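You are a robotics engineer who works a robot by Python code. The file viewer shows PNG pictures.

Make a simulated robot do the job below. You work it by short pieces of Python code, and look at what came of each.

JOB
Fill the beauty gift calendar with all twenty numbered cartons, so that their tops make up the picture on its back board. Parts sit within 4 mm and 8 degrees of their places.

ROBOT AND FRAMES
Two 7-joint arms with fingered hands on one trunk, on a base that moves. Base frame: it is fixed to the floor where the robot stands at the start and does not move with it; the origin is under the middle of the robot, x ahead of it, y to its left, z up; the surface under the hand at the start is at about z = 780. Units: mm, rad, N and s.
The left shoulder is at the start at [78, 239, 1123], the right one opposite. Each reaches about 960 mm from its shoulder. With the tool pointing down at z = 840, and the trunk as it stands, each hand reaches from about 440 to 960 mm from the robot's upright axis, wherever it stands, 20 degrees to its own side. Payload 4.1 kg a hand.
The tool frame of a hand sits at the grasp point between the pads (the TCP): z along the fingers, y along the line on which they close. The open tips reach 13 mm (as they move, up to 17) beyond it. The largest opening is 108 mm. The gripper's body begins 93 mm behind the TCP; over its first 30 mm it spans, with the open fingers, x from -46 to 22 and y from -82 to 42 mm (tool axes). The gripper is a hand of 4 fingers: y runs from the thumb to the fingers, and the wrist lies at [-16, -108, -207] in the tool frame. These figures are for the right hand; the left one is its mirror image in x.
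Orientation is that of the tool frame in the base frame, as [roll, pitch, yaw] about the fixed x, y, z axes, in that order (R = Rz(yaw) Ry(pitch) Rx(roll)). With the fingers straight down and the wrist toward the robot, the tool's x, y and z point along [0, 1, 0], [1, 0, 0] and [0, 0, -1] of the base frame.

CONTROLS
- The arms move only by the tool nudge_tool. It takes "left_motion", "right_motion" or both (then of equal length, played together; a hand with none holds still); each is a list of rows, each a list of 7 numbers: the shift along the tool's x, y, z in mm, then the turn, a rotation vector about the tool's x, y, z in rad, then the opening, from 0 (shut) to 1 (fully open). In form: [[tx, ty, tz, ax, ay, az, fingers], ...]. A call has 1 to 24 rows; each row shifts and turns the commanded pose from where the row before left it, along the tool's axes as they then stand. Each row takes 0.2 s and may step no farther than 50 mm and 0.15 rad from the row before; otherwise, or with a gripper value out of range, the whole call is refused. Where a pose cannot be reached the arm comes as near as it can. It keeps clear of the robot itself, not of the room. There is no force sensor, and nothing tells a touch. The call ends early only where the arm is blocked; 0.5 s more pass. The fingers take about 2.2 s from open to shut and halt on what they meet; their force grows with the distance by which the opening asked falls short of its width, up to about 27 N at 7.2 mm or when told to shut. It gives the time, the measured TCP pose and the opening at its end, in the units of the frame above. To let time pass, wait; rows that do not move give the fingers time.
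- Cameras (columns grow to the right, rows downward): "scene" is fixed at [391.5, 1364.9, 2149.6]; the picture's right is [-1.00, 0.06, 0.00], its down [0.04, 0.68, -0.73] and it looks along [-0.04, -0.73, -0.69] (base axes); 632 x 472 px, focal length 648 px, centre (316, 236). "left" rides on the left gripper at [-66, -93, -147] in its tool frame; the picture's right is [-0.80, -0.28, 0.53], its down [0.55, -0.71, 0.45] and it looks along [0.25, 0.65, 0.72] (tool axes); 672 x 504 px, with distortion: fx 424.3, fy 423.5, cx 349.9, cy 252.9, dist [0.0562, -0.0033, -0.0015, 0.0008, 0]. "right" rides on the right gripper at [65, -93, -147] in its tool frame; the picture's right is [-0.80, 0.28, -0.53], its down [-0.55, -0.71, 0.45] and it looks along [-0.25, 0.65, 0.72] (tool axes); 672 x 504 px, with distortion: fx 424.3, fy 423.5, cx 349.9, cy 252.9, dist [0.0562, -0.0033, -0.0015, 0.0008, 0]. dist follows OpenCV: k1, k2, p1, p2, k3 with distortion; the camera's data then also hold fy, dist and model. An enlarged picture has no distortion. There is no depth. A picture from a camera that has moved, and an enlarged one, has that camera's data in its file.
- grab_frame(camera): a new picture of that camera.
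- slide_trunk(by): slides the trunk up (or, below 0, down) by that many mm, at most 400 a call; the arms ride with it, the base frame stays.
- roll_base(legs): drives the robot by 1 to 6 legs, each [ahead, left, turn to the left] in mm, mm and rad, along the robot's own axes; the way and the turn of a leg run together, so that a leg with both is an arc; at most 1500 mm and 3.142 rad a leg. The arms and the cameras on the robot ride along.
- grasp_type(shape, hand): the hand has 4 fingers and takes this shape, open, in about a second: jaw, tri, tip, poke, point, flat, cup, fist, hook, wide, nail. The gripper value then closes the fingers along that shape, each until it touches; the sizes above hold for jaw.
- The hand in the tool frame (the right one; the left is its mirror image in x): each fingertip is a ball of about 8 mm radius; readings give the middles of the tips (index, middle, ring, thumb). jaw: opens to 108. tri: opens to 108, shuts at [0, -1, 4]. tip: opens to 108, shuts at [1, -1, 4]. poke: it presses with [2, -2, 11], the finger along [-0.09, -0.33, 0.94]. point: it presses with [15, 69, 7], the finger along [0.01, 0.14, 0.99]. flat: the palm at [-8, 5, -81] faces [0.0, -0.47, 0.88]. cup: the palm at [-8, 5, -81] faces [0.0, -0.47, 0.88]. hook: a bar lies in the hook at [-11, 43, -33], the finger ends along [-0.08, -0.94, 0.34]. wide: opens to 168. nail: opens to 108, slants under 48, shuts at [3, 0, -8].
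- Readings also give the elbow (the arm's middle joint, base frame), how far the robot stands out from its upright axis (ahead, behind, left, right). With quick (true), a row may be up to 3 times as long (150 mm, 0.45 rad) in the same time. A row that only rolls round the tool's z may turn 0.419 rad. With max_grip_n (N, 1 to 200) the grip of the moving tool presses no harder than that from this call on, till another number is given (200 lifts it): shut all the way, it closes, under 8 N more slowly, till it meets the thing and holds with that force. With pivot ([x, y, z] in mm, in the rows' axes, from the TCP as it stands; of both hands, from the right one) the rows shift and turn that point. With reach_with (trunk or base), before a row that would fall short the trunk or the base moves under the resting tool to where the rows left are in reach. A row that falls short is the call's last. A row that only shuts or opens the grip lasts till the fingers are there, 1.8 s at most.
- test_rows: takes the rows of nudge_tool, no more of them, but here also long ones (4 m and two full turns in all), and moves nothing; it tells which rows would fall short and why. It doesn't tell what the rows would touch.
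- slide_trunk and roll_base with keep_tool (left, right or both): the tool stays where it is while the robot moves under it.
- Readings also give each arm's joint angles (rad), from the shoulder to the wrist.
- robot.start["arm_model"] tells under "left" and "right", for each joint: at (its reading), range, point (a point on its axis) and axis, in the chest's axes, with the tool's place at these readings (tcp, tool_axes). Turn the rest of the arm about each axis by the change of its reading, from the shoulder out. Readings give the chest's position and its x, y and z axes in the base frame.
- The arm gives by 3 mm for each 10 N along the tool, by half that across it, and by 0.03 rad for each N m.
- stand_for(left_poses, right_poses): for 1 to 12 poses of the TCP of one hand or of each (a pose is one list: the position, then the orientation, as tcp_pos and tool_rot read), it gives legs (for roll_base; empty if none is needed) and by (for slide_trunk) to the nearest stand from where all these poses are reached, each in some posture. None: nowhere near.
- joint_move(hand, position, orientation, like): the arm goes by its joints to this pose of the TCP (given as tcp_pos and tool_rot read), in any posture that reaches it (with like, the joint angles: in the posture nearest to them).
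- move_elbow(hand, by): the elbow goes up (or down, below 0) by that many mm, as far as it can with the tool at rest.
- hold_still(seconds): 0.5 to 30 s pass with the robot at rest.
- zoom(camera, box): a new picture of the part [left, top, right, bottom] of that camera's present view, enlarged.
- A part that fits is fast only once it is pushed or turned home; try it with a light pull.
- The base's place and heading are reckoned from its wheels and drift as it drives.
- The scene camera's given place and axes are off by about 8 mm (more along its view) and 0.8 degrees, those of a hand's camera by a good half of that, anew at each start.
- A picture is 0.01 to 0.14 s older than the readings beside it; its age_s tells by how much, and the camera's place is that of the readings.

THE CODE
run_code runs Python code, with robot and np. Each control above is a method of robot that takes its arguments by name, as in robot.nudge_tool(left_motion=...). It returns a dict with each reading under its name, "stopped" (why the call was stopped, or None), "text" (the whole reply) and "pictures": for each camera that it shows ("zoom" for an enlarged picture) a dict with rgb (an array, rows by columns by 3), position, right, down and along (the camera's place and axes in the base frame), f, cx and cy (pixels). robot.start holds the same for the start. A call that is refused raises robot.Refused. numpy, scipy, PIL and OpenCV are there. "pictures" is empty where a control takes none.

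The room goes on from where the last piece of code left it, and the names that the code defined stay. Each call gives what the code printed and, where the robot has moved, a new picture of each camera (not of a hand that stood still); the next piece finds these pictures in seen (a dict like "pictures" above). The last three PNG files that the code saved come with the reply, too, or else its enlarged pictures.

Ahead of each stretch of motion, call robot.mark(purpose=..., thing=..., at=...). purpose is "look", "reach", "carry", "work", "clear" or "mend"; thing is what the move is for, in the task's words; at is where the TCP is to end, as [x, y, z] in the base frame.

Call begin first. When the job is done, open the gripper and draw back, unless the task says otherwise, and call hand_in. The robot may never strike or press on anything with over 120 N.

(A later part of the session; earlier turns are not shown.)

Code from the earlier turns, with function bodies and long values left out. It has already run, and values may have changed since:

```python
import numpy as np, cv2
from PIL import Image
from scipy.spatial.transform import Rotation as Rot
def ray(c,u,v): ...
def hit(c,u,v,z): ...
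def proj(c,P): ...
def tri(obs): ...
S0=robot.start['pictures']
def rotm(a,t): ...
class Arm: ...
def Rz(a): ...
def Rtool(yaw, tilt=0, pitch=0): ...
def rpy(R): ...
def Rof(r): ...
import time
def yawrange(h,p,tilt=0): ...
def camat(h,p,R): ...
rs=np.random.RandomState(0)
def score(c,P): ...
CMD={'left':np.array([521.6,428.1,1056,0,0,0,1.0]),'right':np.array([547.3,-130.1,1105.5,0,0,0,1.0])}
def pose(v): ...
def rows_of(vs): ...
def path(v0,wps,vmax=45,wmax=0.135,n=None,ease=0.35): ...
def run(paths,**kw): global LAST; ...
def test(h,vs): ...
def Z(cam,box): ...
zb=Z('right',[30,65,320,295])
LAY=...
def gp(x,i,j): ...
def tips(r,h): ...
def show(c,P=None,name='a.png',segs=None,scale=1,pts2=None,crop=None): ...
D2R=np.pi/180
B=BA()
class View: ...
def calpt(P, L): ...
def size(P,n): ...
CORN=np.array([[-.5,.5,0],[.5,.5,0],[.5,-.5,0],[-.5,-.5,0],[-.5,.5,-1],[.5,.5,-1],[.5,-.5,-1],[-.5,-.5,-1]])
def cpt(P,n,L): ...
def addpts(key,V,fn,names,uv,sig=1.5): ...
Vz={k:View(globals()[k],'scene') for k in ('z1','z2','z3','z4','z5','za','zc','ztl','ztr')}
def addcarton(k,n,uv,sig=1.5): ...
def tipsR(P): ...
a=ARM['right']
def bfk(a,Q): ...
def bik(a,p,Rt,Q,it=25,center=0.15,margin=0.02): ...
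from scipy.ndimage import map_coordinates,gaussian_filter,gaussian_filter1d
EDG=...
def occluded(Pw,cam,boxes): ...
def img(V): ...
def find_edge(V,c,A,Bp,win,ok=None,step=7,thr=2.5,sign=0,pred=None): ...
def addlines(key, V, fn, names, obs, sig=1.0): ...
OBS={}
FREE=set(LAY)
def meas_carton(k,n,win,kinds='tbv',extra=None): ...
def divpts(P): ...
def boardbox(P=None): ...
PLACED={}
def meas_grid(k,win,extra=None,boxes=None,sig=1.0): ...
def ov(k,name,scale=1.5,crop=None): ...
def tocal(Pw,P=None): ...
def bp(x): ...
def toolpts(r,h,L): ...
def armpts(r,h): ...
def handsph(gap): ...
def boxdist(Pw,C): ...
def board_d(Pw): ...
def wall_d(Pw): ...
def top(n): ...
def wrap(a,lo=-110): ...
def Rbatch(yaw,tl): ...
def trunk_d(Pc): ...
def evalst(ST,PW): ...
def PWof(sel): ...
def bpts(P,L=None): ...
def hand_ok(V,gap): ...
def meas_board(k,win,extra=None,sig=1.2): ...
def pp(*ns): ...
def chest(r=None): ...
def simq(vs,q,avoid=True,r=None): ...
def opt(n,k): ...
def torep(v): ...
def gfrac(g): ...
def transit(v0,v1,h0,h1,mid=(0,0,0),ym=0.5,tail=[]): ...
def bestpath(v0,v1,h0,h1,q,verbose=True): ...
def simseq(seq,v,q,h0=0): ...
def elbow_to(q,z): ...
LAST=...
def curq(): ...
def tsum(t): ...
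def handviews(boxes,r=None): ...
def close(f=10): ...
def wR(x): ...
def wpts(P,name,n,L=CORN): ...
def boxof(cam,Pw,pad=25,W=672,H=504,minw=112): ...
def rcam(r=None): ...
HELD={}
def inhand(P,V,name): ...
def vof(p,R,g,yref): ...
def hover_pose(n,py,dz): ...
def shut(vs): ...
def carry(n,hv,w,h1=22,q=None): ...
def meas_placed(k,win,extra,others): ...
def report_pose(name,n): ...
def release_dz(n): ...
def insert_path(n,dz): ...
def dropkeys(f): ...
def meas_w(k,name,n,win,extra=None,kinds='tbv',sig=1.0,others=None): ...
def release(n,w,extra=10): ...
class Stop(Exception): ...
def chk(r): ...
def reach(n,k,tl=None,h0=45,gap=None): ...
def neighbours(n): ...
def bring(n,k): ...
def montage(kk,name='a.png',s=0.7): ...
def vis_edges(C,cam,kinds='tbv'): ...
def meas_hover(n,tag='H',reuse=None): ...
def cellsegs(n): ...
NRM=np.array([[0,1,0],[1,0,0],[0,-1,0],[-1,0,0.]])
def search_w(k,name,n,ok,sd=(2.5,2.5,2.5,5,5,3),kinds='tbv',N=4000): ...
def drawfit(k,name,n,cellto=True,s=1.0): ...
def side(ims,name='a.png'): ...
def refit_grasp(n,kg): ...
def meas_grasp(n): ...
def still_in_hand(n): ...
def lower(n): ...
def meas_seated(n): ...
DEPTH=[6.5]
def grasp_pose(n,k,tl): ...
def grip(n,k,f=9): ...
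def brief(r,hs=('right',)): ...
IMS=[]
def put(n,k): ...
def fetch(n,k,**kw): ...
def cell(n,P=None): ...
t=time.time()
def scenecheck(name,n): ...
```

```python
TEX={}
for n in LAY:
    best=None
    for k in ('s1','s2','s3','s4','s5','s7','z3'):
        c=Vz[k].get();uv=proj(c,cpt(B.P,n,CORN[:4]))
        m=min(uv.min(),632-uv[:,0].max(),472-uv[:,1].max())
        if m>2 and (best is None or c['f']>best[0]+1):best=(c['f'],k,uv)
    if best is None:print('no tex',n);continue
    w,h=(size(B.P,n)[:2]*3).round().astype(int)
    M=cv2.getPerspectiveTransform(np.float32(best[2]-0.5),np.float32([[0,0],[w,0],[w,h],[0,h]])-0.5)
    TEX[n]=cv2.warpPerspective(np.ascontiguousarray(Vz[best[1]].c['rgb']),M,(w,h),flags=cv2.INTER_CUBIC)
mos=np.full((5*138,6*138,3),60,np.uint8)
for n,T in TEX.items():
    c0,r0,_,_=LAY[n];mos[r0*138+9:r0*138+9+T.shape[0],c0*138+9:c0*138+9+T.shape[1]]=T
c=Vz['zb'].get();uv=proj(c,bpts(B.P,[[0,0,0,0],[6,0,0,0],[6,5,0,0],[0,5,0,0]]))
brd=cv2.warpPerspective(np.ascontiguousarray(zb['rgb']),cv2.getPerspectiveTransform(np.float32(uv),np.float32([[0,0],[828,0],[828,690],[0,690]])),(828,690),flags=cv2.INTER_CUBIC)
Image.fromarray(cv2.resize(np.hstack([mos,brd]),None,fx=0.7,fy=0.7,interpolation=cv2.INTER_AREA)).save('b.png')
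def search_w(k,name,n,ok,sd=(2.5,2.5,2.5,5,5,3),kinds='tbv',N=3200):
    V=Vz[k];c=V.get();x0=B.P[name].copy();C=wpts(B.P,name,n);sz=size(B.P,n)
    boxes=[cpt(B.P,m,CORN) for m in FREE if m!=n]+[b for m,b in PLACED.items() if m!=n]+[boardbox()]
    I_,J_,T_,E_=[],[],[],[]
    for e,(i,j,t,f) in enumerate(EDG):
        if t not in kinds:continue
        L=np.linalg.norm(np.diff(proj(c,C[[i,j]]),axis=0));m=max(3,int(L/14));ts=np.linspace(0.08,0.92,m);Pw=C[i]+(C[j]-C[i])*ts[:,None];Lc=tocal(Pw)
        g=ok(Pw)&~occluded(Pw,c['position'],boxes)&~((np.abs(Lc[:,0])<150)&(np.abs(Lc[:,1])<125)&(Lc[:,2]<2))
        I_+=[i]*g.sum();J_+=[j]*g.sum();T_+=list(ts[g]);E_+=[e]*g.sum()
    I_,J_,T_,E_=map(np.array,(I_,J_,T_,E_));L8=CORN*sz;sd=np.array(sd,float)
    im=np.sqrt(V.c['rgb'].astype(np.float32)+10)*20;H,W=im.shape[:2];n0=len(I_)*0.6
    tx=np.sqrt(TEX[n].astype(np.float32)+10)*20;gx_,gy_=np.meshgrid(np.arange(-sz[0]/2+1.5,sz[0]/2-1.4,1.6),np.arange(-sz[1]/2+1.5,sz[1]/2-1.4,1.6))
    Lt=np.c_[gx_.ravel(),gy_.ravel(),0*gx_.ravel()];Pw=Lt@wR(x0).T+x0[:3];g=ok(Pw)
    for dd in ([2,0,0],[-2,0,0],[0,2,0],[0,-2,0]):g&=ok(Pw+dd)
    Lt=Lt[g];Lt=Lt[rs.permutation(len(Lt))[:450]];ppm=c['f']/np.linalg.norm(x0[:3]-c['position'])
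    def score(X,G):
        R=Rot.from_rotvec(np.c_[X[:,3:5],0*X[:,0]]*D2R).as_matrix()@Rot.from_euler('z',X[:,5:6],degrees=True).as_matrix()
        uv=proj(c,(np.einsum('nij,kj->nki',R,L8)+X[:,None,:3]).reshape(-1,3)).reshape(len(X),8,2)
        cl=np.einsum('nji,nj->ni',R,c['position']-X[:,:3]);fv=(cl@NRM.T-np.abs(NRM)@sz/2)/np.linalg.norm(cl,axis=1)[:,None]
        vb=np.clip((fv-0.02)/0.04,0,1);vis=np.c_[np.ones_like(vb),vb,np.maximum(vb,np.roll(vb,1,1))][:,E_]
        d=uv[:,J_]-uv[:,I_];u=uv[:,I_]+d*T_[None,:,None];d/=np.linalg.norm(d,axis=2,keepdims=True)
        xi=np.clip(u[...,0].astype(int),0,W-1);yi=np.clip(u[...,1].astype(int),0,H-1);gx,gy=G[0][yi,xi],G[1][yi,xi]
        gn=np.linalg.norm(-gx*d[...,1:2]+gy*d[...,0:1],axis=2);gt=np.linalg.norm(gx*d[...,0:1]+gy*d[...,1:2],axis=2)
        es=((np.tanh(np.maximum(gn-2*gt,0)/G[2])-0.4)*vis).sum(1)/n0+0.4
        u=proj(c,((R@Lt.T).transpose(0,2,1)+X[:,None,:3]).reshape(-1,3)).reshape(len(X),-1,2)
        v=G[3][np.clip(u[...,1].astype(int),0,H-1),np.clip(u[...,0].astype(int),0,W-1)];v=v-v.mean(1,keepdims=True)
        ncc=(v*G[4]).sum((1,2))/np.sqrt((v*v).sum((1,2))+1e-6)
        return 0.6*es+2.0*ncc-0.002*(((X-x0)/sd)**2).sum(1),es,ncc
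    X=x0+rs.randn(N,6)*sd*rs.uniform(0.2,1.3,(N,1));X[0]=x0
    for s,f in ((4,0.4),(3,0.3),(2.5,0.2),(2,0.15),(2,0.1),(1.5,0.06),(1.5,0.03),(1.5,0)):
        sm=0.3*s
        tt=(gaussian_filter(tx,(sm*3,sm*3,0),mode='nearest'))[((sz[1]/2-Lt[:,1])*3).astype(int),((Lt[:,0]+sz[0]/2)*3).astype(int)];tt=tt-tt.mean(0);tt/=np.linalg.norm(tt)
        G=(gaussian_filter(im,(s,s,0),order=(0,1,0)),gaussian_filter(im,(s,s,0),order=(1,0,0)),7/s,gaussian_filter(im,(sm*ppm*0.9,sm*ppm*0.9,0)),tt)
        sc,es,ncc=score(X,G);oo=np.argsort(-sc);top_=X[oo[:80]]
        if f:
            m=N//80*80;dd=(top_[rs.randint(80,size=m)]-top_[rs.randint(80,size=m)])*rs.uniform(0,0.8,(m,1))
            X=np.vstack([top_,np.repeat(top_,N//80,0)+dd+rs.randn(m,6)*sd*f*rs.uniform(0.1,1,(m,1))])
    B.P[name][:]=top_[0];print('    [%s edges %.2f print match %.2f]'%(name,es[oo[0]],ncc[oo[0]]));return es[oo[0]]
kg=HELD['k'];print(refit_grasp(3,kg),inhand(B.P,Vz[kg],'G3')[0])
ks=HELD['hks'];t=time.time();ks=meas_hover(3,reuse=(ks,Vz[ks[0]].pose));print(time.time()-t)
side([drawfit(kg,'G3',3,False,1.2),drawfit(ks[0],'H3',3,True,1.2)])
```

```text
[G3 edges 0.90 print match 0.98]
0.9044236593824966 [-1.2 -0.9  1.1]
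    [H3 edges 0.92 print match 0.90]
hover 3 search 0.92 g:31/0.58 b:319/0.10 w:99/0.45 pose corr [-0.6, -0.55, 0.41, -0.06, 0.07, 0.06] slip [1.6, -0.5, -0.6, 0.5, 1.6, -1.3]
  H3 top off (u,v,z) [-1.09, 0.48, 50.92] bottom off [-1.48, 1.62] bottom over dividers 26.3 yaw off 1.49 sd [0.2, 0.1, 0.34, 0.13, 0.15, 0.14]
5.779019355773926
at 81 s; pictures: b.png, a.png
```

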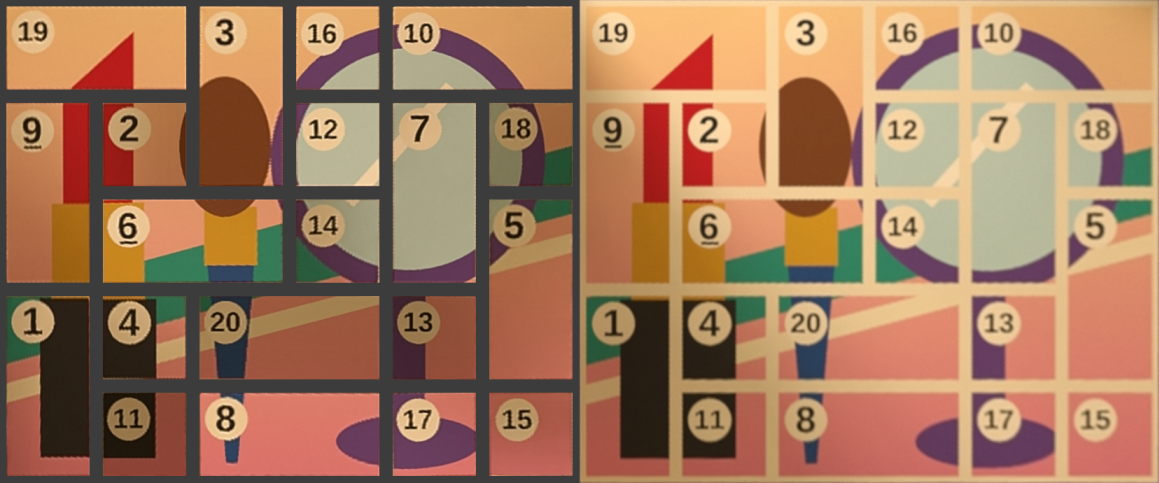

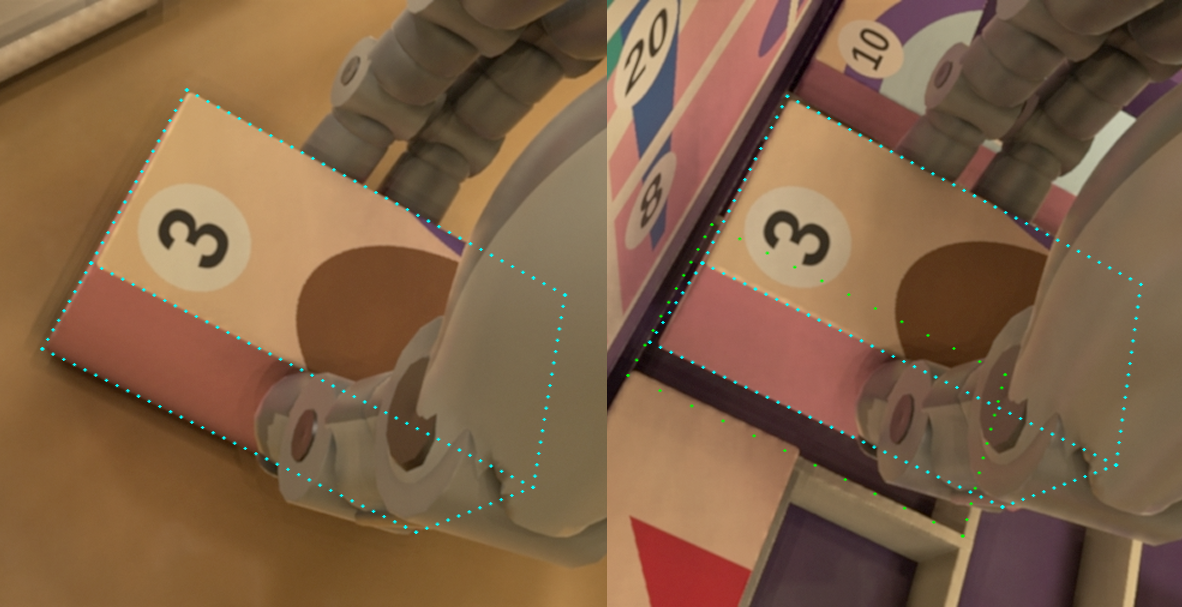

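```python
TE={}
for n,T in TEX.items():
    tx=np.sqrt(T.astype(np.float32)+10)*20;gx=gaussian_filter(tx,(1.3,1.3,0),order=(0,1,0));gy=gaussian_filter(tx,(1.3,1.3,0),order=(1,0,0))
    xx,yy,xy=(gx*gx).sum(2),(gy*gy).sum(2),(gx*gy).sum(2);th=0.5*np.arctan2(2*xy,xx-yy);mag=np.sqrt(0.5*(xx+yy+np.hypot(xx-yy,2*xy)))
    Y,X=np.mgrid[:T.shape[0],:T.shape[1]];nx,ny=np.cos(th),np.sin(th)
    m1=map_coordinates(mag,[Y+ny,X+nx],order=1);m0=map_coordinates(mag,[Y-ny,X-nx],order=1)
    g=(mag>5)&(mag>=m1)&(mag>m0)&(X>6)&(Y>6)&(X<T.shape[1]-7)&(Y<T.shape[0]-7)
    s=0.5*(m0-m1)/(m0-2*mag+m1-1e-9);px=(X+s*nx+0.5)[g];py=(Y+s*ny+0.5)[g];col=(gx*nx[...,None]+gy*ny[...,None])[g];col/=np.linalg.norm(col,axis=1)[:,None]
    keep=[]
    for i in np.argsort(-mag[g]):
        if all((px[i]-px[j])**2+(py[i]-py[j])**2>7.5**2 for j in keep):keep.append(i)
    keep=np.array(keep);h_,w_=T.shape[:2]
    TE[n]=(np.c_[px/w_-0.5,0.5-py/h_,0*px][keep],np.c_[nx[g],-ny[g],0*px][keep],col[keep])
print({n:len(TE[n][0]) for n in TE})
def meas_tex(k,name,n,win,ok,others=None,sig=1.5):
    V=Vz[k];c=V.get();L,Nn,col=TE[n];sz=size(B.P,n);Pw=wpts(B.P,name,n,L);key=('t',k,name);B.F.pop(key,None)
    if ((Pw-c['position'])@c['along']).min()<30:return
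    Tt=np.c_[-Nn[:,1],Nn[:,0],Nn[:,2]];uv=proj(c,Pw);d=proj(c,wpts(B.P,name,n,L+Tt/sz*0.5))-uv;d/=np.linalg.norm(d,axis=1)[:,None]
    nn=np.c_[-d[:,1],d[:,0]];nn*=np.sign((nn*(proj(c,wpts(B.P,name,n,L+Nn/sz*0.5))-uv)).sum(1))[:,None]
    g=ok(Pw)&(uv.min(1)>8)&(uv[:,0]<V.c['rgb'].shape[1]-8)&(uv[:,1]<V.c['rgb'].shape[0]-8)
    if others:g&=~occluded(Pw,c['position'],others)
    if g.sum()<5:return
    if not hasattr(V,'sq'):V.sq=np.sqrt(img(V)+10)*20
    ss=np.arange(-win-1,win+1.01,0.5);X=uv[g][:,None,None]+ss[None,:,None,None]*nn[g][:,None,None]+np.array([-1,0,1])[None,None,:,None]*d[g][:,None,None]-0.5
    pr=np.stack([map_coordinates(V.sq[...,q],[X[...,1],X[...,0]],order=1,mode='nearest') for q in range(3)],-1).mean(2)
    gr=((pr[:,2:]-pr[:,:-2])*col[g][:,None]).sum(2);s2=ss[1:-1];j=gr.argmax(1);ii=np.arange(len(j));good=(j>0)&(j<len(s2)-1)&(gr[ii,j]>2.0)
    j=np.clip(j,1,len(s2)-2);s=s2[j]+0.25*(gr[ii,j-1]-gr[ii,j+1])/(gr[ii,j-1]-2*gr[ii,j]+gr[ii,j+1]-1e-9)
    if good.sum()<5:return
    U=(uv[g]+s[:,None]*nn[g])[good];Lg=L[g][good];ng=nn[g][good]
    B.F[key]=(lambda P:((proj(V.get(P),wpts(P,name,n,Lg))-U)*ng).sum(1)/sig,V.names+[name,'dims']);OBS[key]=U
def ispink(c):
    r_,g_,b_=c[...,0],c[...,1],c[...,2]
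    return (r_>55)&(r_>1.38*g_)&(g_>0.88*b_)&(g_<1.55*b_)
def _mw(k,name,n,win,extra=None,kinds='tbv',sig=1.0,others=None):
    V=Vz[k];c=V.get();C=wpts(B.P,name,n)
    boxes=[cpt(B.P,m,CORN) for m in FREE if m!=n]+[b for m,b in PLACED.items() if m!=n]+[boardbox()]+(others or [])
    def ok(Pw):
        o=~occluded(Pw,c['position'],boxes)
        return o if extra is None else o&extra(Pw)
    obs=[(i,j,find_edge(V,c,C[i],C[j],win,ok,thr=2.0,pred=(lambda u,v:ispink(u) or ispink(v)) if j>3 else None)) for i,j in vis_edges(C,c['position'],kinds)]
    addlines(('w',k,name),V,lambda P:wpts(P,name,n),[name,'dims'],obs,sig)
    meas_tex(k,name,n,win,ok,sig=sig*1.2)
import inspect
_sw=search_w
def search_w(k,name,n,ok,**kw):
    sc=_sw(k,name,n,ok,**kw)
    # settle on the print first, so that foreign edges beside the carton cannot hold the fit
    B.F.pop(('w',k,name),None);pr=B.prior[name];B.prior[name]=(B.P[name].copy(),np.array([1.5,1.5,1.0,1.5,1.5,2]))
    for win in (8,5):meas_tex(k,name,n,win,ok);B.solve(free=[name],it=3)
    B.prior[name]=pr;return sc
print(refit_grasp(3,kg),inhand(B.P,Vz[kg],'G3')[0])
ks=HELD['hks'];t=time.time();ks=meas_hover(3,reuse=(ks,Vz[ks[0]].pose));print(time.time()-t)
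side([drawfit(ks[0],'H3',3,True,1.2),ov(ks[0],None,1.2)])
```

```text
{19: 50, 3: 57, 16: 47, 10: 57, 9: 64, 2: 39, 12: 41, 7: 39, 18: 48, 6: 78, 14: 52, 5: 53, 1: 63, 4: 56, 20: 73, 13: 34, 11: 44, 8: 56, 17: 49, 15: 33}
    [G3 edges 0.91 print match 0.97]
0.9064631877819901 [-1.3 -1.5 -0.5]
    [H3 edges 0.92 print match 0.89]
hover 3 search 0.92 g:32/0.54 b:318/0.14 t:56/0.31 t:56/0.38 t:10/0.44 w:76/0.61 t:46/0.59 pose corr [-0.52, -0.52, 0.24, -0.15, 0.11, 0.02] slip [1.1, 0.3, 0.4, -0.6, -0.2, -0.8]
  H3 top off (u,v,z) [-0.86, -0.17, 51.23] bottom off [-1.7, 0.84] bottom over dividers 26.6 yaw off 1.80 sd [0.18, 0.09, 0.31, 0.27, 0.18, 0.21]
5.865360498428345
at 81 s; pictures: a.png
```

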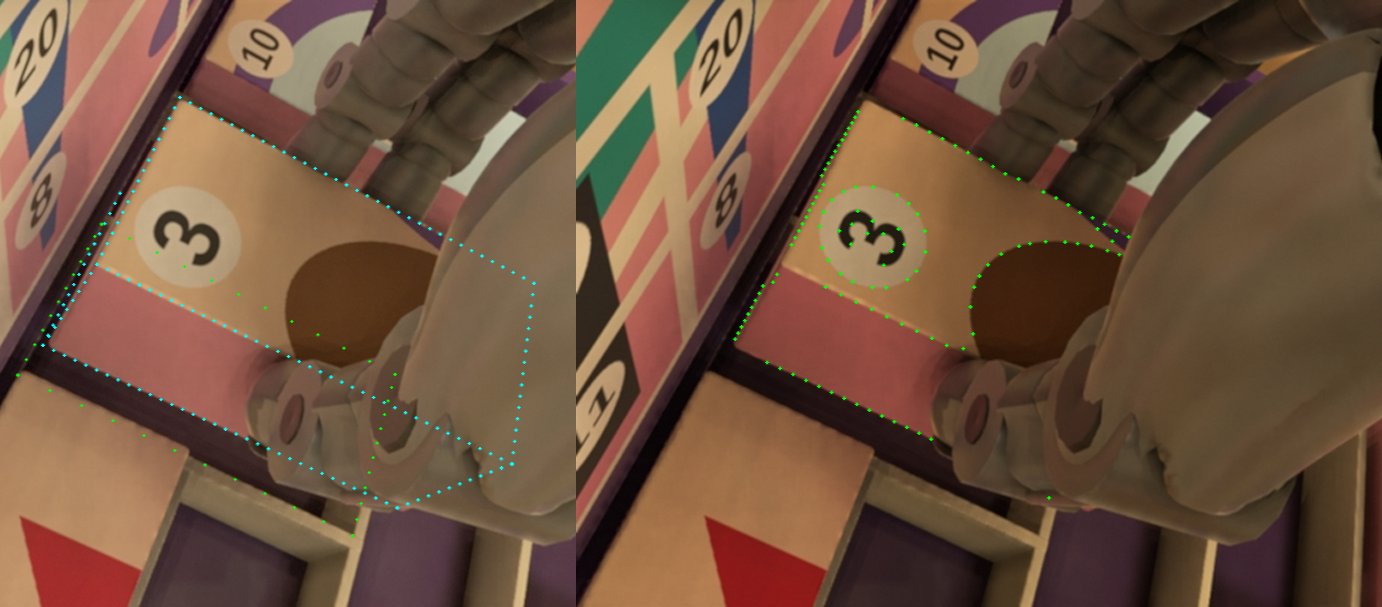

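```python
def edgeres(k,name,n,win=8):
    V=Vz[k];c=V.get();C=wpts(B.P,name,n);ok=hand_ok(V,35)
    for i,j in vis_edges(C,c['position']):
        U=find_edge(V,c,C[i],C[j],win,ok,thr=2)
        if len(U)>3:
            a_,b_=proj(c,C[[i,j]]);e=(b_-a_)/np.linalg.norm(b_-a_);print((i,j),((U-a_)@[-e[1],e[0]])[::2])
    print('cam in carton',wR(B.P[name]).T@(c['position']-B.P[name][:3]),'px/mm',c['f']/185)
edgeres(kg,'G3',3);edgeres(ks[0],'H3',3)
V=Vz[ks[0]];C=wpts(B.P,'H3',3);b=boxof(rcam(),C[[0,1,4,5]],8);kz,pnz=handviews([b]);B.P[pnz][:]=B.P[V.pose]
c=dict(Vz[kz[0]].get());c['rgb']=np.clip((c['rgb']/255.)**0.7*255,0,255).astype(np.uint8)
side([show(c,C,None,scale=1.3)])
```

```text
(0, 1) [-4.1 -3.9 -3.6 -3.4 -3.  -2.5 -2.  -1.5 -0.8 -0.1  0.7  1.5]
(1, 2) [0.8 0.8 0.6 0.6 0.9 0.6 0.3 2.2 0.8 0.8]
(3, 0) [-0.5 -1.2 -1.1 -1.2 -1.1]
(7, 4) [-0.4  0.6 -6.7 -4.6  4.9  4.6  4.5  5.1  5.1  5.2  5.5]
(0, 4) [ 3.6  2.4  1.3  0.1 -0.8  3.1]
cam in carton [-93.4  50.1 146. ] px/mm 4.41027027027027
(0, 1) [-4.9  0.1 -4.5 -4.2 -3.7 -3.2 -2.8 -2.1 -1.1 -0.6  0.1]
(1, 2) [ 0.8  0.7  0.5  0.7  1.9 -2.6  0.2  1.4  7.5  1. ]
(3, 0) [ 2.3 -1.3 -1.5 -1.5 -1.4]
(4, 5) [3.1 3.2 3.4 3.7 3.9 4.1 4.4 4.6 4.6 4.7]
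(7, 4) [ 2.9 -3.1  5.1  1.8 -0.1  0.   0.   0.2  0.5  0.7  0.7]
(0, 4) [ 4.6  3.1  1.8  0.4 -0.9 -2.2]
cam in carton [-92.1  51.5 149.6] px/mm 4.167027027027027
at 81 s; pictures: a.png
```

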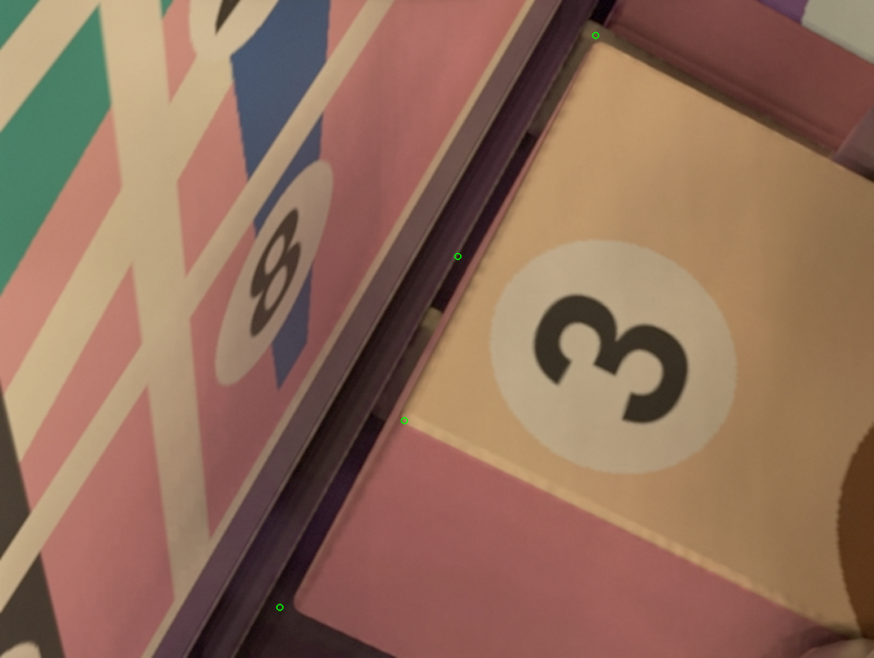

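```python
def vis_edges(C,cam,kinds='tbv'):
    cen=C.mean(0);fv=[]
    for k in range(4):
        m=(C[k]+C[(k+1)%4]+C[k+4]+C[(k+1)%4+4])/4;nn=(m-cen)/np.linalg.norm(m-cen);d=cam-m
        fv.append(nn@d/np.linalg.norm(d))
    gz=[0<f<0.085 for f in fv];out=[]
    for i,j,t,k in EDG:
        if t not in kinds:continue
        if t=='t' and not gz[k]:out.append((i,j))
        if t=='b' and fv[k]>0:out.append((i,j))
        if t=='v' and max(fv[k],fv[k-1])>0 and not((gz[k] or gz[k-1]) and min(fv[k],fv[k-1])>0):out.append((i,j))
    return out
pnH=Vz[ks[0]].pose
for win in (6,4,3):meas_w(kg,'G3',3,win,hand_ok(Vz[kg],35),sig=1.5);B.solve(free=['G3',Vz[kg].pose],keys=[k for k in B.F if k[0]!='link'],it=3)
for win in (7,5,4,3):meas_w(ks[0],'H3',3,win,hand_ok(Vz[ks[0]],35),sig=1.2);B.solve(free=['H3',pnH],it=3)
B.report([k for k in B.F if k[1] in (kg,ks[0])]);report_pose('H3',3);print(inhand(B.P,Vz[kg],'G3')[0],inhand(B.P,Vz[ks[0]],'H3')[0])
B.P[pnz][:]=B.P[pnH];c.update({k:v for k,v in Vz[kz[0]].get().items() if k!='rgb'});side([show(c,wpts(B.P,'H3',3),None,scale=1.0)])
```

```text
('w', 'h22_0', 'G3') 56 rms 0.51 max 1.9
('w', 'h23_0', 'H3') 71 rms 0.70 max 1.8
('t', 'h22_0', 'G3') 46 rms 0.68 max 1.2
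('t', 'h23_0', 'H3') 46 rms 0.79 max 1.6
  H3 top off (u,v,z) [-0.85, -0.37, 51.23] bottom off [-1.73, -0.23] bottom over dividers 26.6 yaw off 1.13 sd [0.2, 0.09, 0.32, 0.13, 0.15, 0.14]
[-1.7 -1.2  0. ] [-0.4 -1.2 -0.1]
at 81 s; pictures: a.png
```

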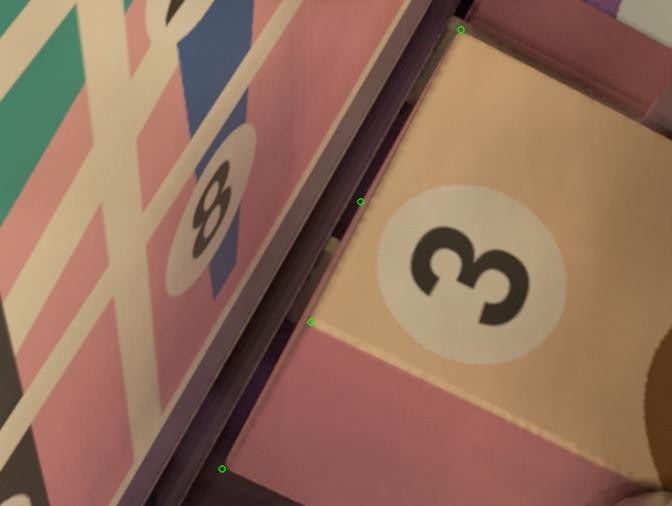

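```python
dropkeys(lambda k:k[1]==kz[0])
put(3,0);side(IMS)
simseq([(16,0),(1,1)],CMD['right'],curq(),45);print('---')
simseq([(1,1),(16,0)],CMD['right'],curq(),45)
```

```text
release 11.8 over the seat
  right [328.5, 365.5, 844.6] err [-1.6 -1.   0.7] gap 36.7 q [1.37, 0.19, -1.68, 1.77, 0.57, -1.4, 2.11] elbow z 1120.5 t 82.4 
  edge shift in the hand, mm [-0.08, -0.29, 1.67]
  right [328.9, 365.8, 845.4] err [-1.2 -0.7  1.5] gap 46.8 q [1.37, 0.19, -1.68, 1.77, 0.56, -1.4, 2.11] elbow z 1120.5 t 84.6 
tips [[9.4, 32.1, 5.3], [-9.3, 30.6, 4.5], [-27.1, -6.7, -64.5], [-2.8, -32.5, 3.8]]
    [S3 edges 1.23 print match 0.96]
seated 3 search 1.23 free fit: pts 33 med 0.50 tilt [1.4 1.1] z off -0.6
  held to the floor: med 0.74
  S3 top off (u,v,z) [0.77, 0.81, -0.3] bottom off [0.71, 0.83] bottom over dividers -24.9 yaw off 1.31 sd [0.18, 0.09, 0.27, 0.15, 0.15, 0.18]
16 0
  rows 14 score 0.02 margin 0.28 board 22 wall 195 trunk 197 elbow z 1121 ((0, 0, 0), 0.5) [1.46, 1.22, -2.17, 1.9, 1.13, -0.02, 0.72]
  rows 14 score 0.00 margin 0.15 board 16 wall 195 trunk 243 elbow z 1129 ((0, 0, 0), 0.5) [1.38, 0.19, -1.57, 1.65, 0.62, -1.27, 2.0]
   place [0.56, 5.78, 314.7, 243.35, 1101.88]
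1 1
  rows 18 score 0.02 margin 0.31 board 6 wall 8 trunk 243 elbow z 1090 ((0, 0, 0), 0.5) [1.09, 0.66, -1.37, 1.06, 0.67, -1.46, 2.69]
  rows 28 score 0.02 margin 0.07 board 131 wall 9 trunk 214 elbow z 1090 ((0, 0, 0), 0.3) [1.92, 0.4, -2.49, 1.79, 0.68, 0.6, 1.22]
   place [0.11, 117.29, 287.58, 287.16, 1291.81]
---
1 1
  rows 18 score 0.02 margin 0.29 board 22 wall 8 trunk 197 elbow z 1098 ((0, 0, 0), 0.5) [1.12, 0.67, -1.43, 1.07, 0.72, -1.45, 2.71]
  rows 28 score 0.01 margin 0.10 board 131 wall 9 trunk 279 elbow z 1098 ((0, 0, 0), 0.5) [1.89, 0.43, -2.46, 1.78, 0.6, 0.58, 1.29]
   place [0.14, 117.29, 287.57, 290.47, 1285.78]
16 0
  rows 12 score 0.02 margin 0.15 board 117 wall 195 trunk 290 elbow z 1252 ((0, 0, 0), 0.5) [1.41, 1.23, -2.19, 1.79, 0.36, 0.1, 1.44]
  rows 14 score 0.02 margin 0.20 board 16 wall 195 trunk 252 elbow z 1220 ((0, 0, 0), 0.5) [1.64, 0.2, -1.84, 1.67, 0.74, -1.05, 2.26]
   place [0.56, 5.78, 314.7, 253.52, 1186.41]
at 85 s; pictures: scene, right, a.png
```

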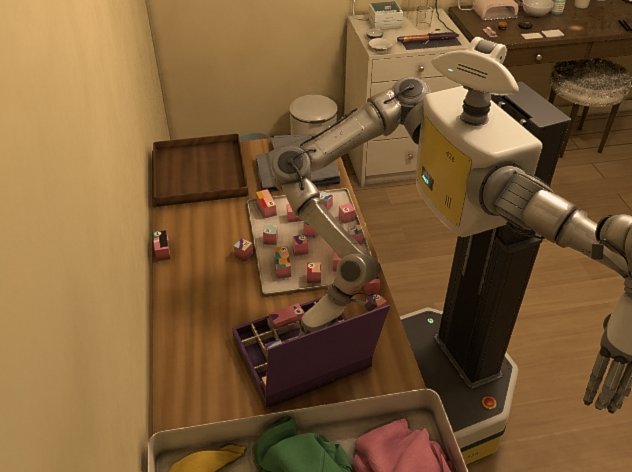

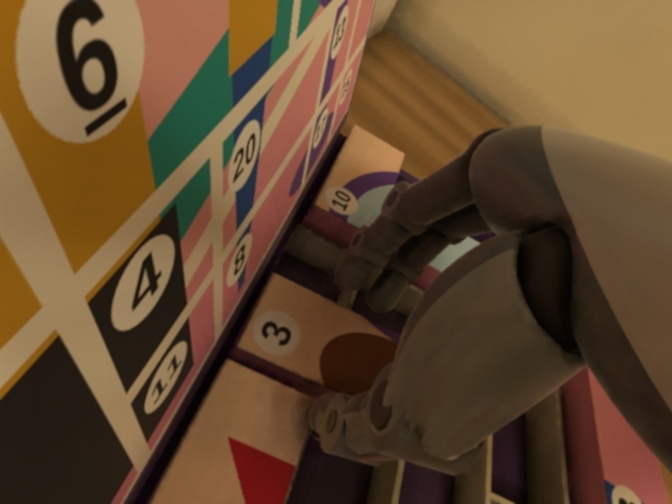

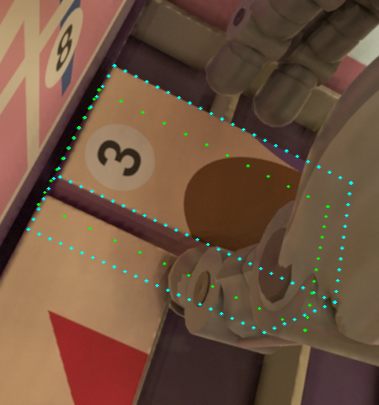

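```python
def simq(vs,q,avoid=True,r=None):
    co,Rc=chest(r);out=[];q=np.array(q,float)
    for vv in vs:
        p,R=pose(vv);p=Rc.T@(p-co);R=Rc.T@R
        q,ok=a.ik(p,R,q,40)
        mg=np.minimum(q-a.rng[:,0],a.rng[:,1]-q).min()
        if avoid and mg<0.2:
            Q,m,_=bik(a,p[None],R[None],q[None],7,0.06);q=Q[0];mg=m[0];ok=mg>0
        pt,Rt,P,A=a.fk(q);off=P[5]-80*A[5]
        Sp=np.stack([off,(off+P[4])/2,P[4],P[3],P[5]]);rad=np.array([52,48,50,65,60])
        H=handsph(vv[6]*105);Sp=np.vstack([Sp,pt+H[:,:3]@Rt.T]);rad=np.r_[rad,H[:,3]]
        Sw=Sp@Rc.T+co
        out.append((mg if ok else -1,(board_d(Sw)-rad).min(),(wall_d(Sw)-rad).min(),(trunk_d(Sp)-rad).min(),Sw[3,2],-q[5]))
    return q,np.array(out)
SIMR=[None]
def bestpath(v0,v1,h0,h1,q,verbose=True):
    best=None
    for mid,ym in [((0,0,0),0.5),((0,0,0),0.3),((0,0,0),0.7),((50,-30,0),0.5),((-50,-30,0),0.5),((90,0,0),0.5),((-60,0,0),0.25),((-60,0,0),0.75),((0,-60,0),0.3),((0,-60,0),0.7),((100,0,0),0.3),((100,0,0),0.7),((60,60,0),0.5),((60,60,0),0.8),((60,60,0),0.2),((0,0,60),0.5)]:
        vs=transit(v0,v1,h0,h1,mid,ym);q2,o=simq(vs,q,r=SIMR[0]);mn=o.min(0)
        ends=np.minimum(o[0],o[-1])
        s=min(mn[0]-min(0.15,ends[0]-0.02),(mn[1]-min(20,ends[1]-2))/100,(mn[2]-min(20,ends[2]-2))/100,(mn[3]-30)/100,(mn[5]-0.25)*0.05)
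        if best is None or s>best[0]:best=(s,vs,q2,mn,mid,ym)
        if s>=0:break
    if verbose:print('  rows',len(best[1])-1,'score %.2f'%best[0],'margin %.2f board %.0f wall %.0f trunk %.0f elbow z %.0f wrist bend %.2f'%tuple(best[3]),best[4:],best[2].round(2).tolist())
    return best[1],best[2]
simseq([(1,1)],CMD['right'],curq(),45)
print('with a lower elbow');simseq([(1,1)],CMD['right'],elbow_to(curq(),1020),45)
# wall near carton 1, seen by the right camera at the grasp of carton 7
c=Vz['h4_1'].get();C=cpt(B.P,1,CORN)
wl=np.array([[798-0.123*y,y,782] for y in (-200,-150,-100,-50,0)])
s1c=Vz['s1'].get();side([show(s1c,wl,None,scale=1.0,crop=[0,0,330,472]),show(c,wl,None)])
print(wall_d(C[:4]))
```

```text
1 1
  rows 18 score 0.02 margin 0.29 board 22 wall 8 trunk 197 elbow z 1098 wrist bend 1.39 ((0, 0, 0), 0.5) [1.12, 0.67, -1.43, 1.07, 0.72, -1.45, 2.71]
  rows 28 score 0.00 margin 0.29 board 131 wall 9 trunk 286 elbow z 1098 wrist bend 0.29 ((0, 0, 60), 0.5) [1.4, 0.65, -1.52, 1.85, 2.09, -0.76, -0.33]
   place [0.72, 117.3, 287.65, 307.36, 1160.29, 0.74]
with a lower elbow
1 1
  rows 18 score 0.01 margin 0.16 board 22 wall 8 trunk 189 elbow z 1020 wrist bend 1.54 ((0, 0, 0), 0.5) [0.95, 0.56, -0.99, 0.98, 0.37, -1.54, 2.5]
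  rows 28 score 0.02 margin 0.34 board 131 wall 9 trunk 284 elbow z 1038 wrist bend 0.63 ((0, 0, 0), 0.5) [1.22, 0.63, -1.31, 1.86, 1.9, -0.93, -0.22]
   place [0.71, 117.29, 287.65, 307.37, 1103.53, 0.91]
[ 8.8 48.5 53.  13.3]
at 85 s; pictures: a.png
```

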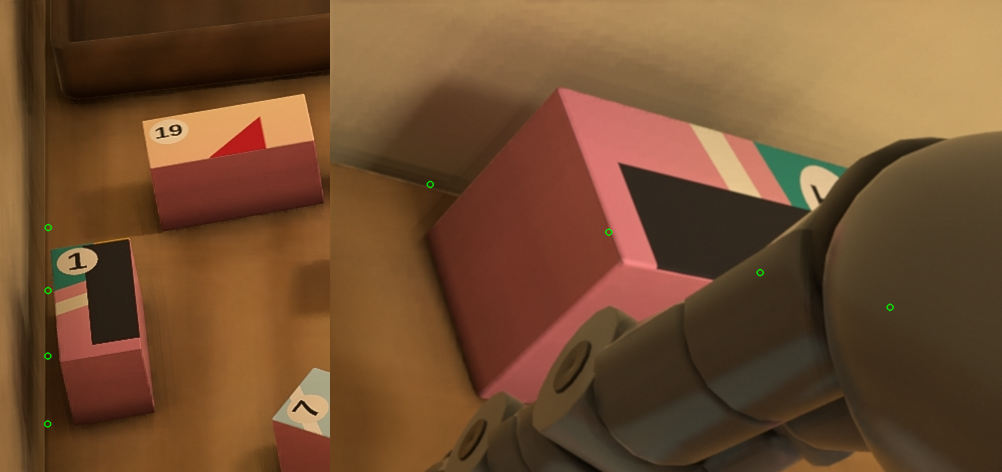

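```python
IMS.clear();DEPTH[0]=6.0
fetch(1,1,gap=103)
```

```text
rows 18 score 0.02 margin 0.28 board 22 wall 11 trunk 197 elbow z 1096 wrist bend 1.39 ((0, 0, 0), 0.5) [1.11, 0.68, -1.43, 1.07, 0.71, -1.44, 2.72]
  right [779.6, -99.3, 819.3] err [ 2.7  0.  -0.4] gap 104.0 q [1.12, 0.69, -1.44, 1.09, 0.72, -1.44, 2.73] elbow z 1096.3 t 89.3 
  right [779.5, -99.3, 819.4] err [ 2.6  0.  -0.3] gap 85.8 q [1.12, 0.69, -1.44, 1.09, 0.72, -1.45, 2.73] elbow z 1096.3 t 90.6 
tips [[8.7, 48.9, 4.7], [-10.7, 49.9, 3.8], [-26.8, -7.4, -61.0], [-5.7, -51.0, 2.9]]
    [G1 edges 0.84 print match 0.98]
grasp 1 search 0.84 top centre in tool [-0.3  0.1 -5.4] moved [-0.2 -0.5  0.1] tilt [-0.5  0. ] pts 75 med 0.23 tips below top [ 6.8 14.6 10.7]
  rows 29 score 0.00 margin 0.27 board 130 wall 11 trunk 283 elbow z 1096 wrist bend 0.33 ((0, 0, 60), 0.5) [1.38, 0.64, -1.54, 1.85, 2.06, -0.75, -0.31]
every row is in reach
  right [290.7, 202.2, 865.0] err [ 0.3  0.6 -0.4] gap 83.2 q [1.37, 0.65, -1.53, 1.87, 2.04, -0.75, -0.29] elbow z 1176.9 t 97.6 
tips [[9.5, 49.0, 4.4], [-9.5, 49.0, 3.3], [-27.0, -3.5, -71.3], [-5.6, -47.4, 3.3]]
    [H1 edges 0.89 print match 0.98]
hover 1 search 0.89 g:6/0.65 b:49/0.21 t:13/0.37 w:85/0.40 t:61/0.49 pose corr [-0.9, -0.64, 0.5, 0.13, -0.07, 0.13] slip [0.5, 1.8, 2.0, 0.7, -0.2, -0.1]
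  H1 top off (u,v,z) [-1.93, 2.0, 34.83] bottom off [-1.7, 1.45] bottom over dividers 10.2 yaw off 0.34 sd [0.44, 0.37, 0.54, 0.21, 0.32, 0.16]
at 98 s; pictures: scene, right, a.png
```

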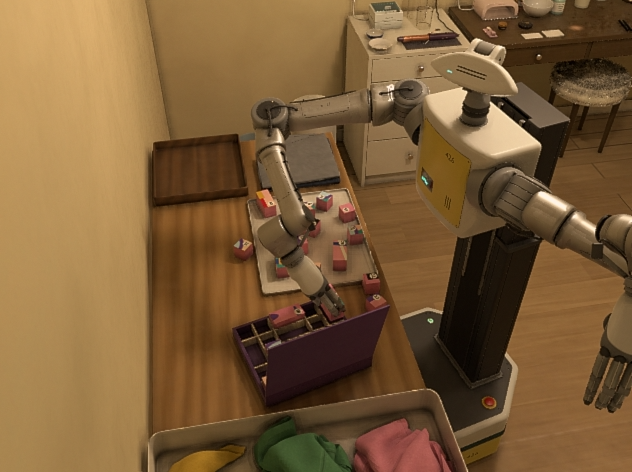

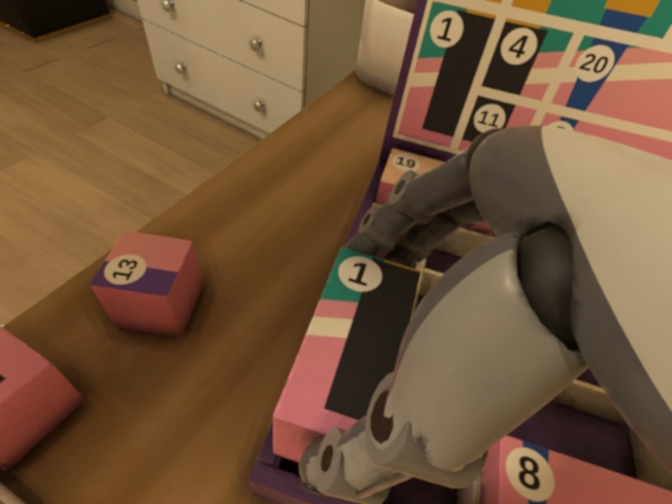

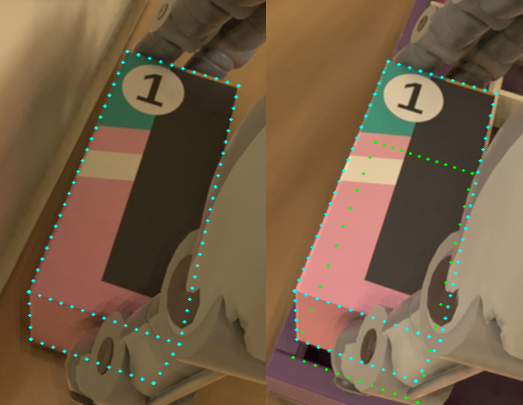

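```python
def robot_ok(Vh,cam,gap):
    p,R=Vh.tool();H=handsph(gap);Cn=p+H[:,:3]@R.T;rad=H[:,3]+1
    co,Rc=chest();_,_,P,A=a.fk(curq());off=P[5]-80*A[5];Sp=np.array([off+(P[3]-off)*s for s in np.linspace(0,1,7)])@Rc.T+co
    Cn=np.vstack([Cn,Sp]);rad=np.r_[rad,[52]*7]
    def ok(Pw):
        d=Pw-cam;L=np.linalg.norm(d,axis=1);d=d/L[:,None];e=Cn-cam;t=d@e.T
        return ~((np.sqrt(np.maximum((e**2).sum(1)[None]-t**2,0))<rad)&(t<L[:,None]+3)).any(1)
    return ok
def more_refs(n,name,ks):
    V=Vz[ks[0]];pn=V.pose;gap=LAST['right_finger_gap'];ok=hand_ok(V,gap);C=wpts(B.P,name,n)
    k='sc%d'%len(Vz);s0=View(S0['scene'],'scene').get();oks=robot_ok(V,s0['position'],gap)
    Vz[k]=View(Z('scene',boxof(s0,C,10,632,472,106)),'scene')
    for win in (4,2.5):
        C=wpts(B.P,name,n)
        for kk in ks[1:3]:
            for m in FREE:
                if np.linalg.norm(top(m)-cell(n))<260:meas_carton(kk,m,win+1,kinds='tv',extra=lambda Pw:ok(Pw)&~occluded(Pw,V.get()['position'],[C]+list(PLACED.values())))
        meas_placed(ks[4],win+1,ok,[C])
        meas_w(k,name,n,win,oks,sig=0.8)
        B.solve(free=[name,pn],it=3)
    o=['%s:%d/%.2f'%(key[0],len(B.F[key][0](B.P)),np.median(np.abs(B.F[key][0](B.P)))) for key in B.F if key[1]==k]
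    print('  with scene',o,'pose corr',B.P[pn].round(2).tolist());report_pose(name,n);return k
ksc=more_refs(1,'H1',HELD['hks']);side([drawfit(ksc,'H1',1,True,1.5),ov(HELD['hks'][1],None,1.4)])
```

```text
with scene ['w:41/0.35'] pose corr [-1.16, -1.42, 1.36, -0.01, 0.03, 0.03]
  H1 top off (u,v,z) [-2.42, 1.25, 35.95] bottom off [-2.4, 0.54] bottom over dividers 11.4 yaw off 0.28 sd [0.1, 0.13, 0.22, 0.16, 0.16, 0.1]
at 98 s; pictures: a.png
```

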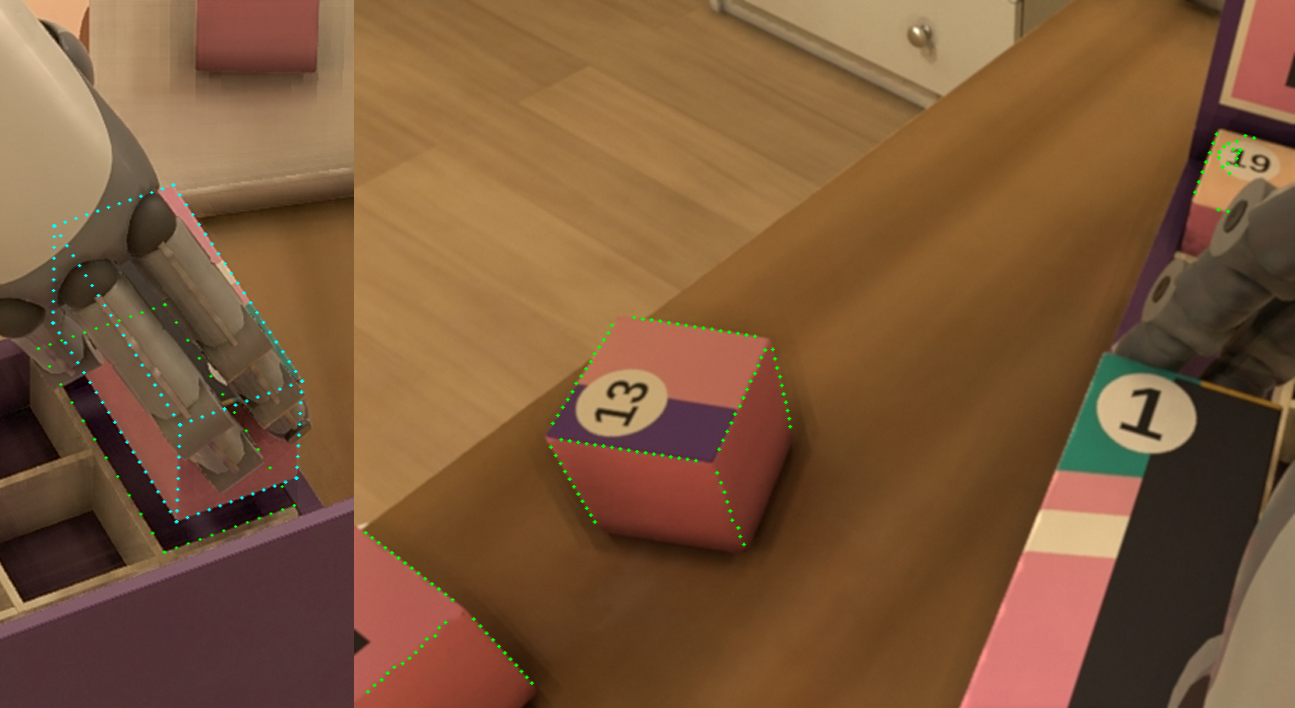

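```python
_bring=bring
def bring(n,k):
    ks=_bring(n,k);HELD['sck']=more_refs(n,'H%d'%n,ks);return ks
put(1,1);side(IMS)
sel2=[(15,1),(18,0),(14,1),(11,1),(13,0),(13,1),(2,0),(4,1),(20,1),(12,1),(9,0),(5,0),(17,0),(17,1),(6,1),(6,0),(16,0)]
STb=[(bx,by,hd,80) for bx in (-230,-255,-280,-305) for by in (150,180,210,240,270) for hd in (5,12,19,26)]
MG,_=evalst(STb,PWof(sel2));m=np.minimum(MG[:,:len(sel2)],MG[:,len(sel2):])
sc=m[:,[0,1,2,3,5,6,7,8,9,10,11,16]].min(1)
print(sel2)
for i in np.argsort(-sc)[:8]:print(STb[i],m[i].round(2).tolist())
```

```text
release 0.6 over the seat
  right [294.0, 201.0, 830.1] err [ 0.9 -0.4  0.1] gap 82.8 q [1.3, 0.62, -1.53, 1.81, 2.02, -0.74, -0.35] elbow z 1147.2 t 99.1 
  edge shift in the hand, mm [-0.51, 0.8, 1.41, -1.74]
  right [293.6, 201.2, 830.2] err [ 0.5 -0.2  0.2] gap 93.1 q [1.3, 0.62, -1.53, 1.81, 2.02, -0.74, -0.35] elbow z 1147.2 t 100.6 
tips [[10.3, 53.8, 5.1], [-8.9, 54.2, 3.4], [-27.0, -6.6, -62.8], [-6.4, -53.6, 2.9]]
    [S1 edges 1.19 print match 0.97]
seated 1 search 1.19 free fit: pts 79 med 0.31 tilt [1.  0.1] z off -2.2
  held to the floor: med 0.33
  S1 top off (u,v,z) [-0.24, 1.24, -0.35] bottom off [-0.21, 1.31] bottom over dividers -25.0 yaw off 0.49 sd [0.24, 0.42, 0.28, 0.13, 0.14, 0.12]
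[(15, 1), (18, 0), (14, 1), (11, 1), (13, 0), (13, 1), (2, 0), (4, 1), (20, 1), (12, 1), (9, 0), (5, 0), (17, 0), (17, 1), (6, 1), (6, 0), (16, 0)]
(-230, 240, 5, 80) [0.32, 0.37, 0.37, 0.32, 0.19, 0.43, 0.43, 0.57, 0.48, 0.67, 0.28, 0.63, 0.79, 0.36, 0.31, 0.46, 0.74]
(-255, 210, 12, 80) [0.27, 0.36, 0.34, 0.33, 0.19, 0.45, 0.43, 0.54, 0.49, 0.65, 0.31, 0.69, 0.79, 0.36, 0.31, 0.49, 0.76]
(-305, 210, 26, 80) [0.26, 0.41, 0.4, 0.31, 0.18, 0.39, 0.39, 0.46, 0.5, 0.7, 0.24, 0.6, 0.73, 0.33, 0.29, 0.42, 0.69]
(-230, 270, 5, 80) [0.39, 0.4, 0.42, 0.3, 0.17, 0.37, 0.38, 0.64, 0.46, 0.7, 0.23, 0.58, 0.79, 0.35, 0.3, 0.41, 0.67]
(-230, 180, 12, 80) [0.2, 0.27, 0.24, 0.29, 0.16, 0.45, 0.38, 0.41, 0.46, 0.55, 0.3, 0.75, 0.66, 0.39, 0.35, 0.45, 0.72]
(-255, 240, 12, 80) [0.19, 0.38, 0.4, 0.31, 0.17, 0.39, 0.4, 0.61, 0.47, 0.68, 0.25, 0.64, 0.8, 0.35, 0.31, 0.43, 0.7]
(-280, 210, 26, 80) [0.22, 0.33, 0.36, 0.24, 0.11, 0.32, 0.33, 0.24, 0.48, 0.63, 0.19, 0.55, 0.7, 0.36, 0.32, 0.36, 0.62]
(-305, 180, 26, 80) [0.19, 0.38, 0.37, 0.34, 0.2, 0.44, 0.43, 0.61, 0.51, 0.67, 0.29, 0.6, 0.77, 0.34, 0.29, 0.48, 0.75]
at 101 s; pictures: scene, right, a.png
```

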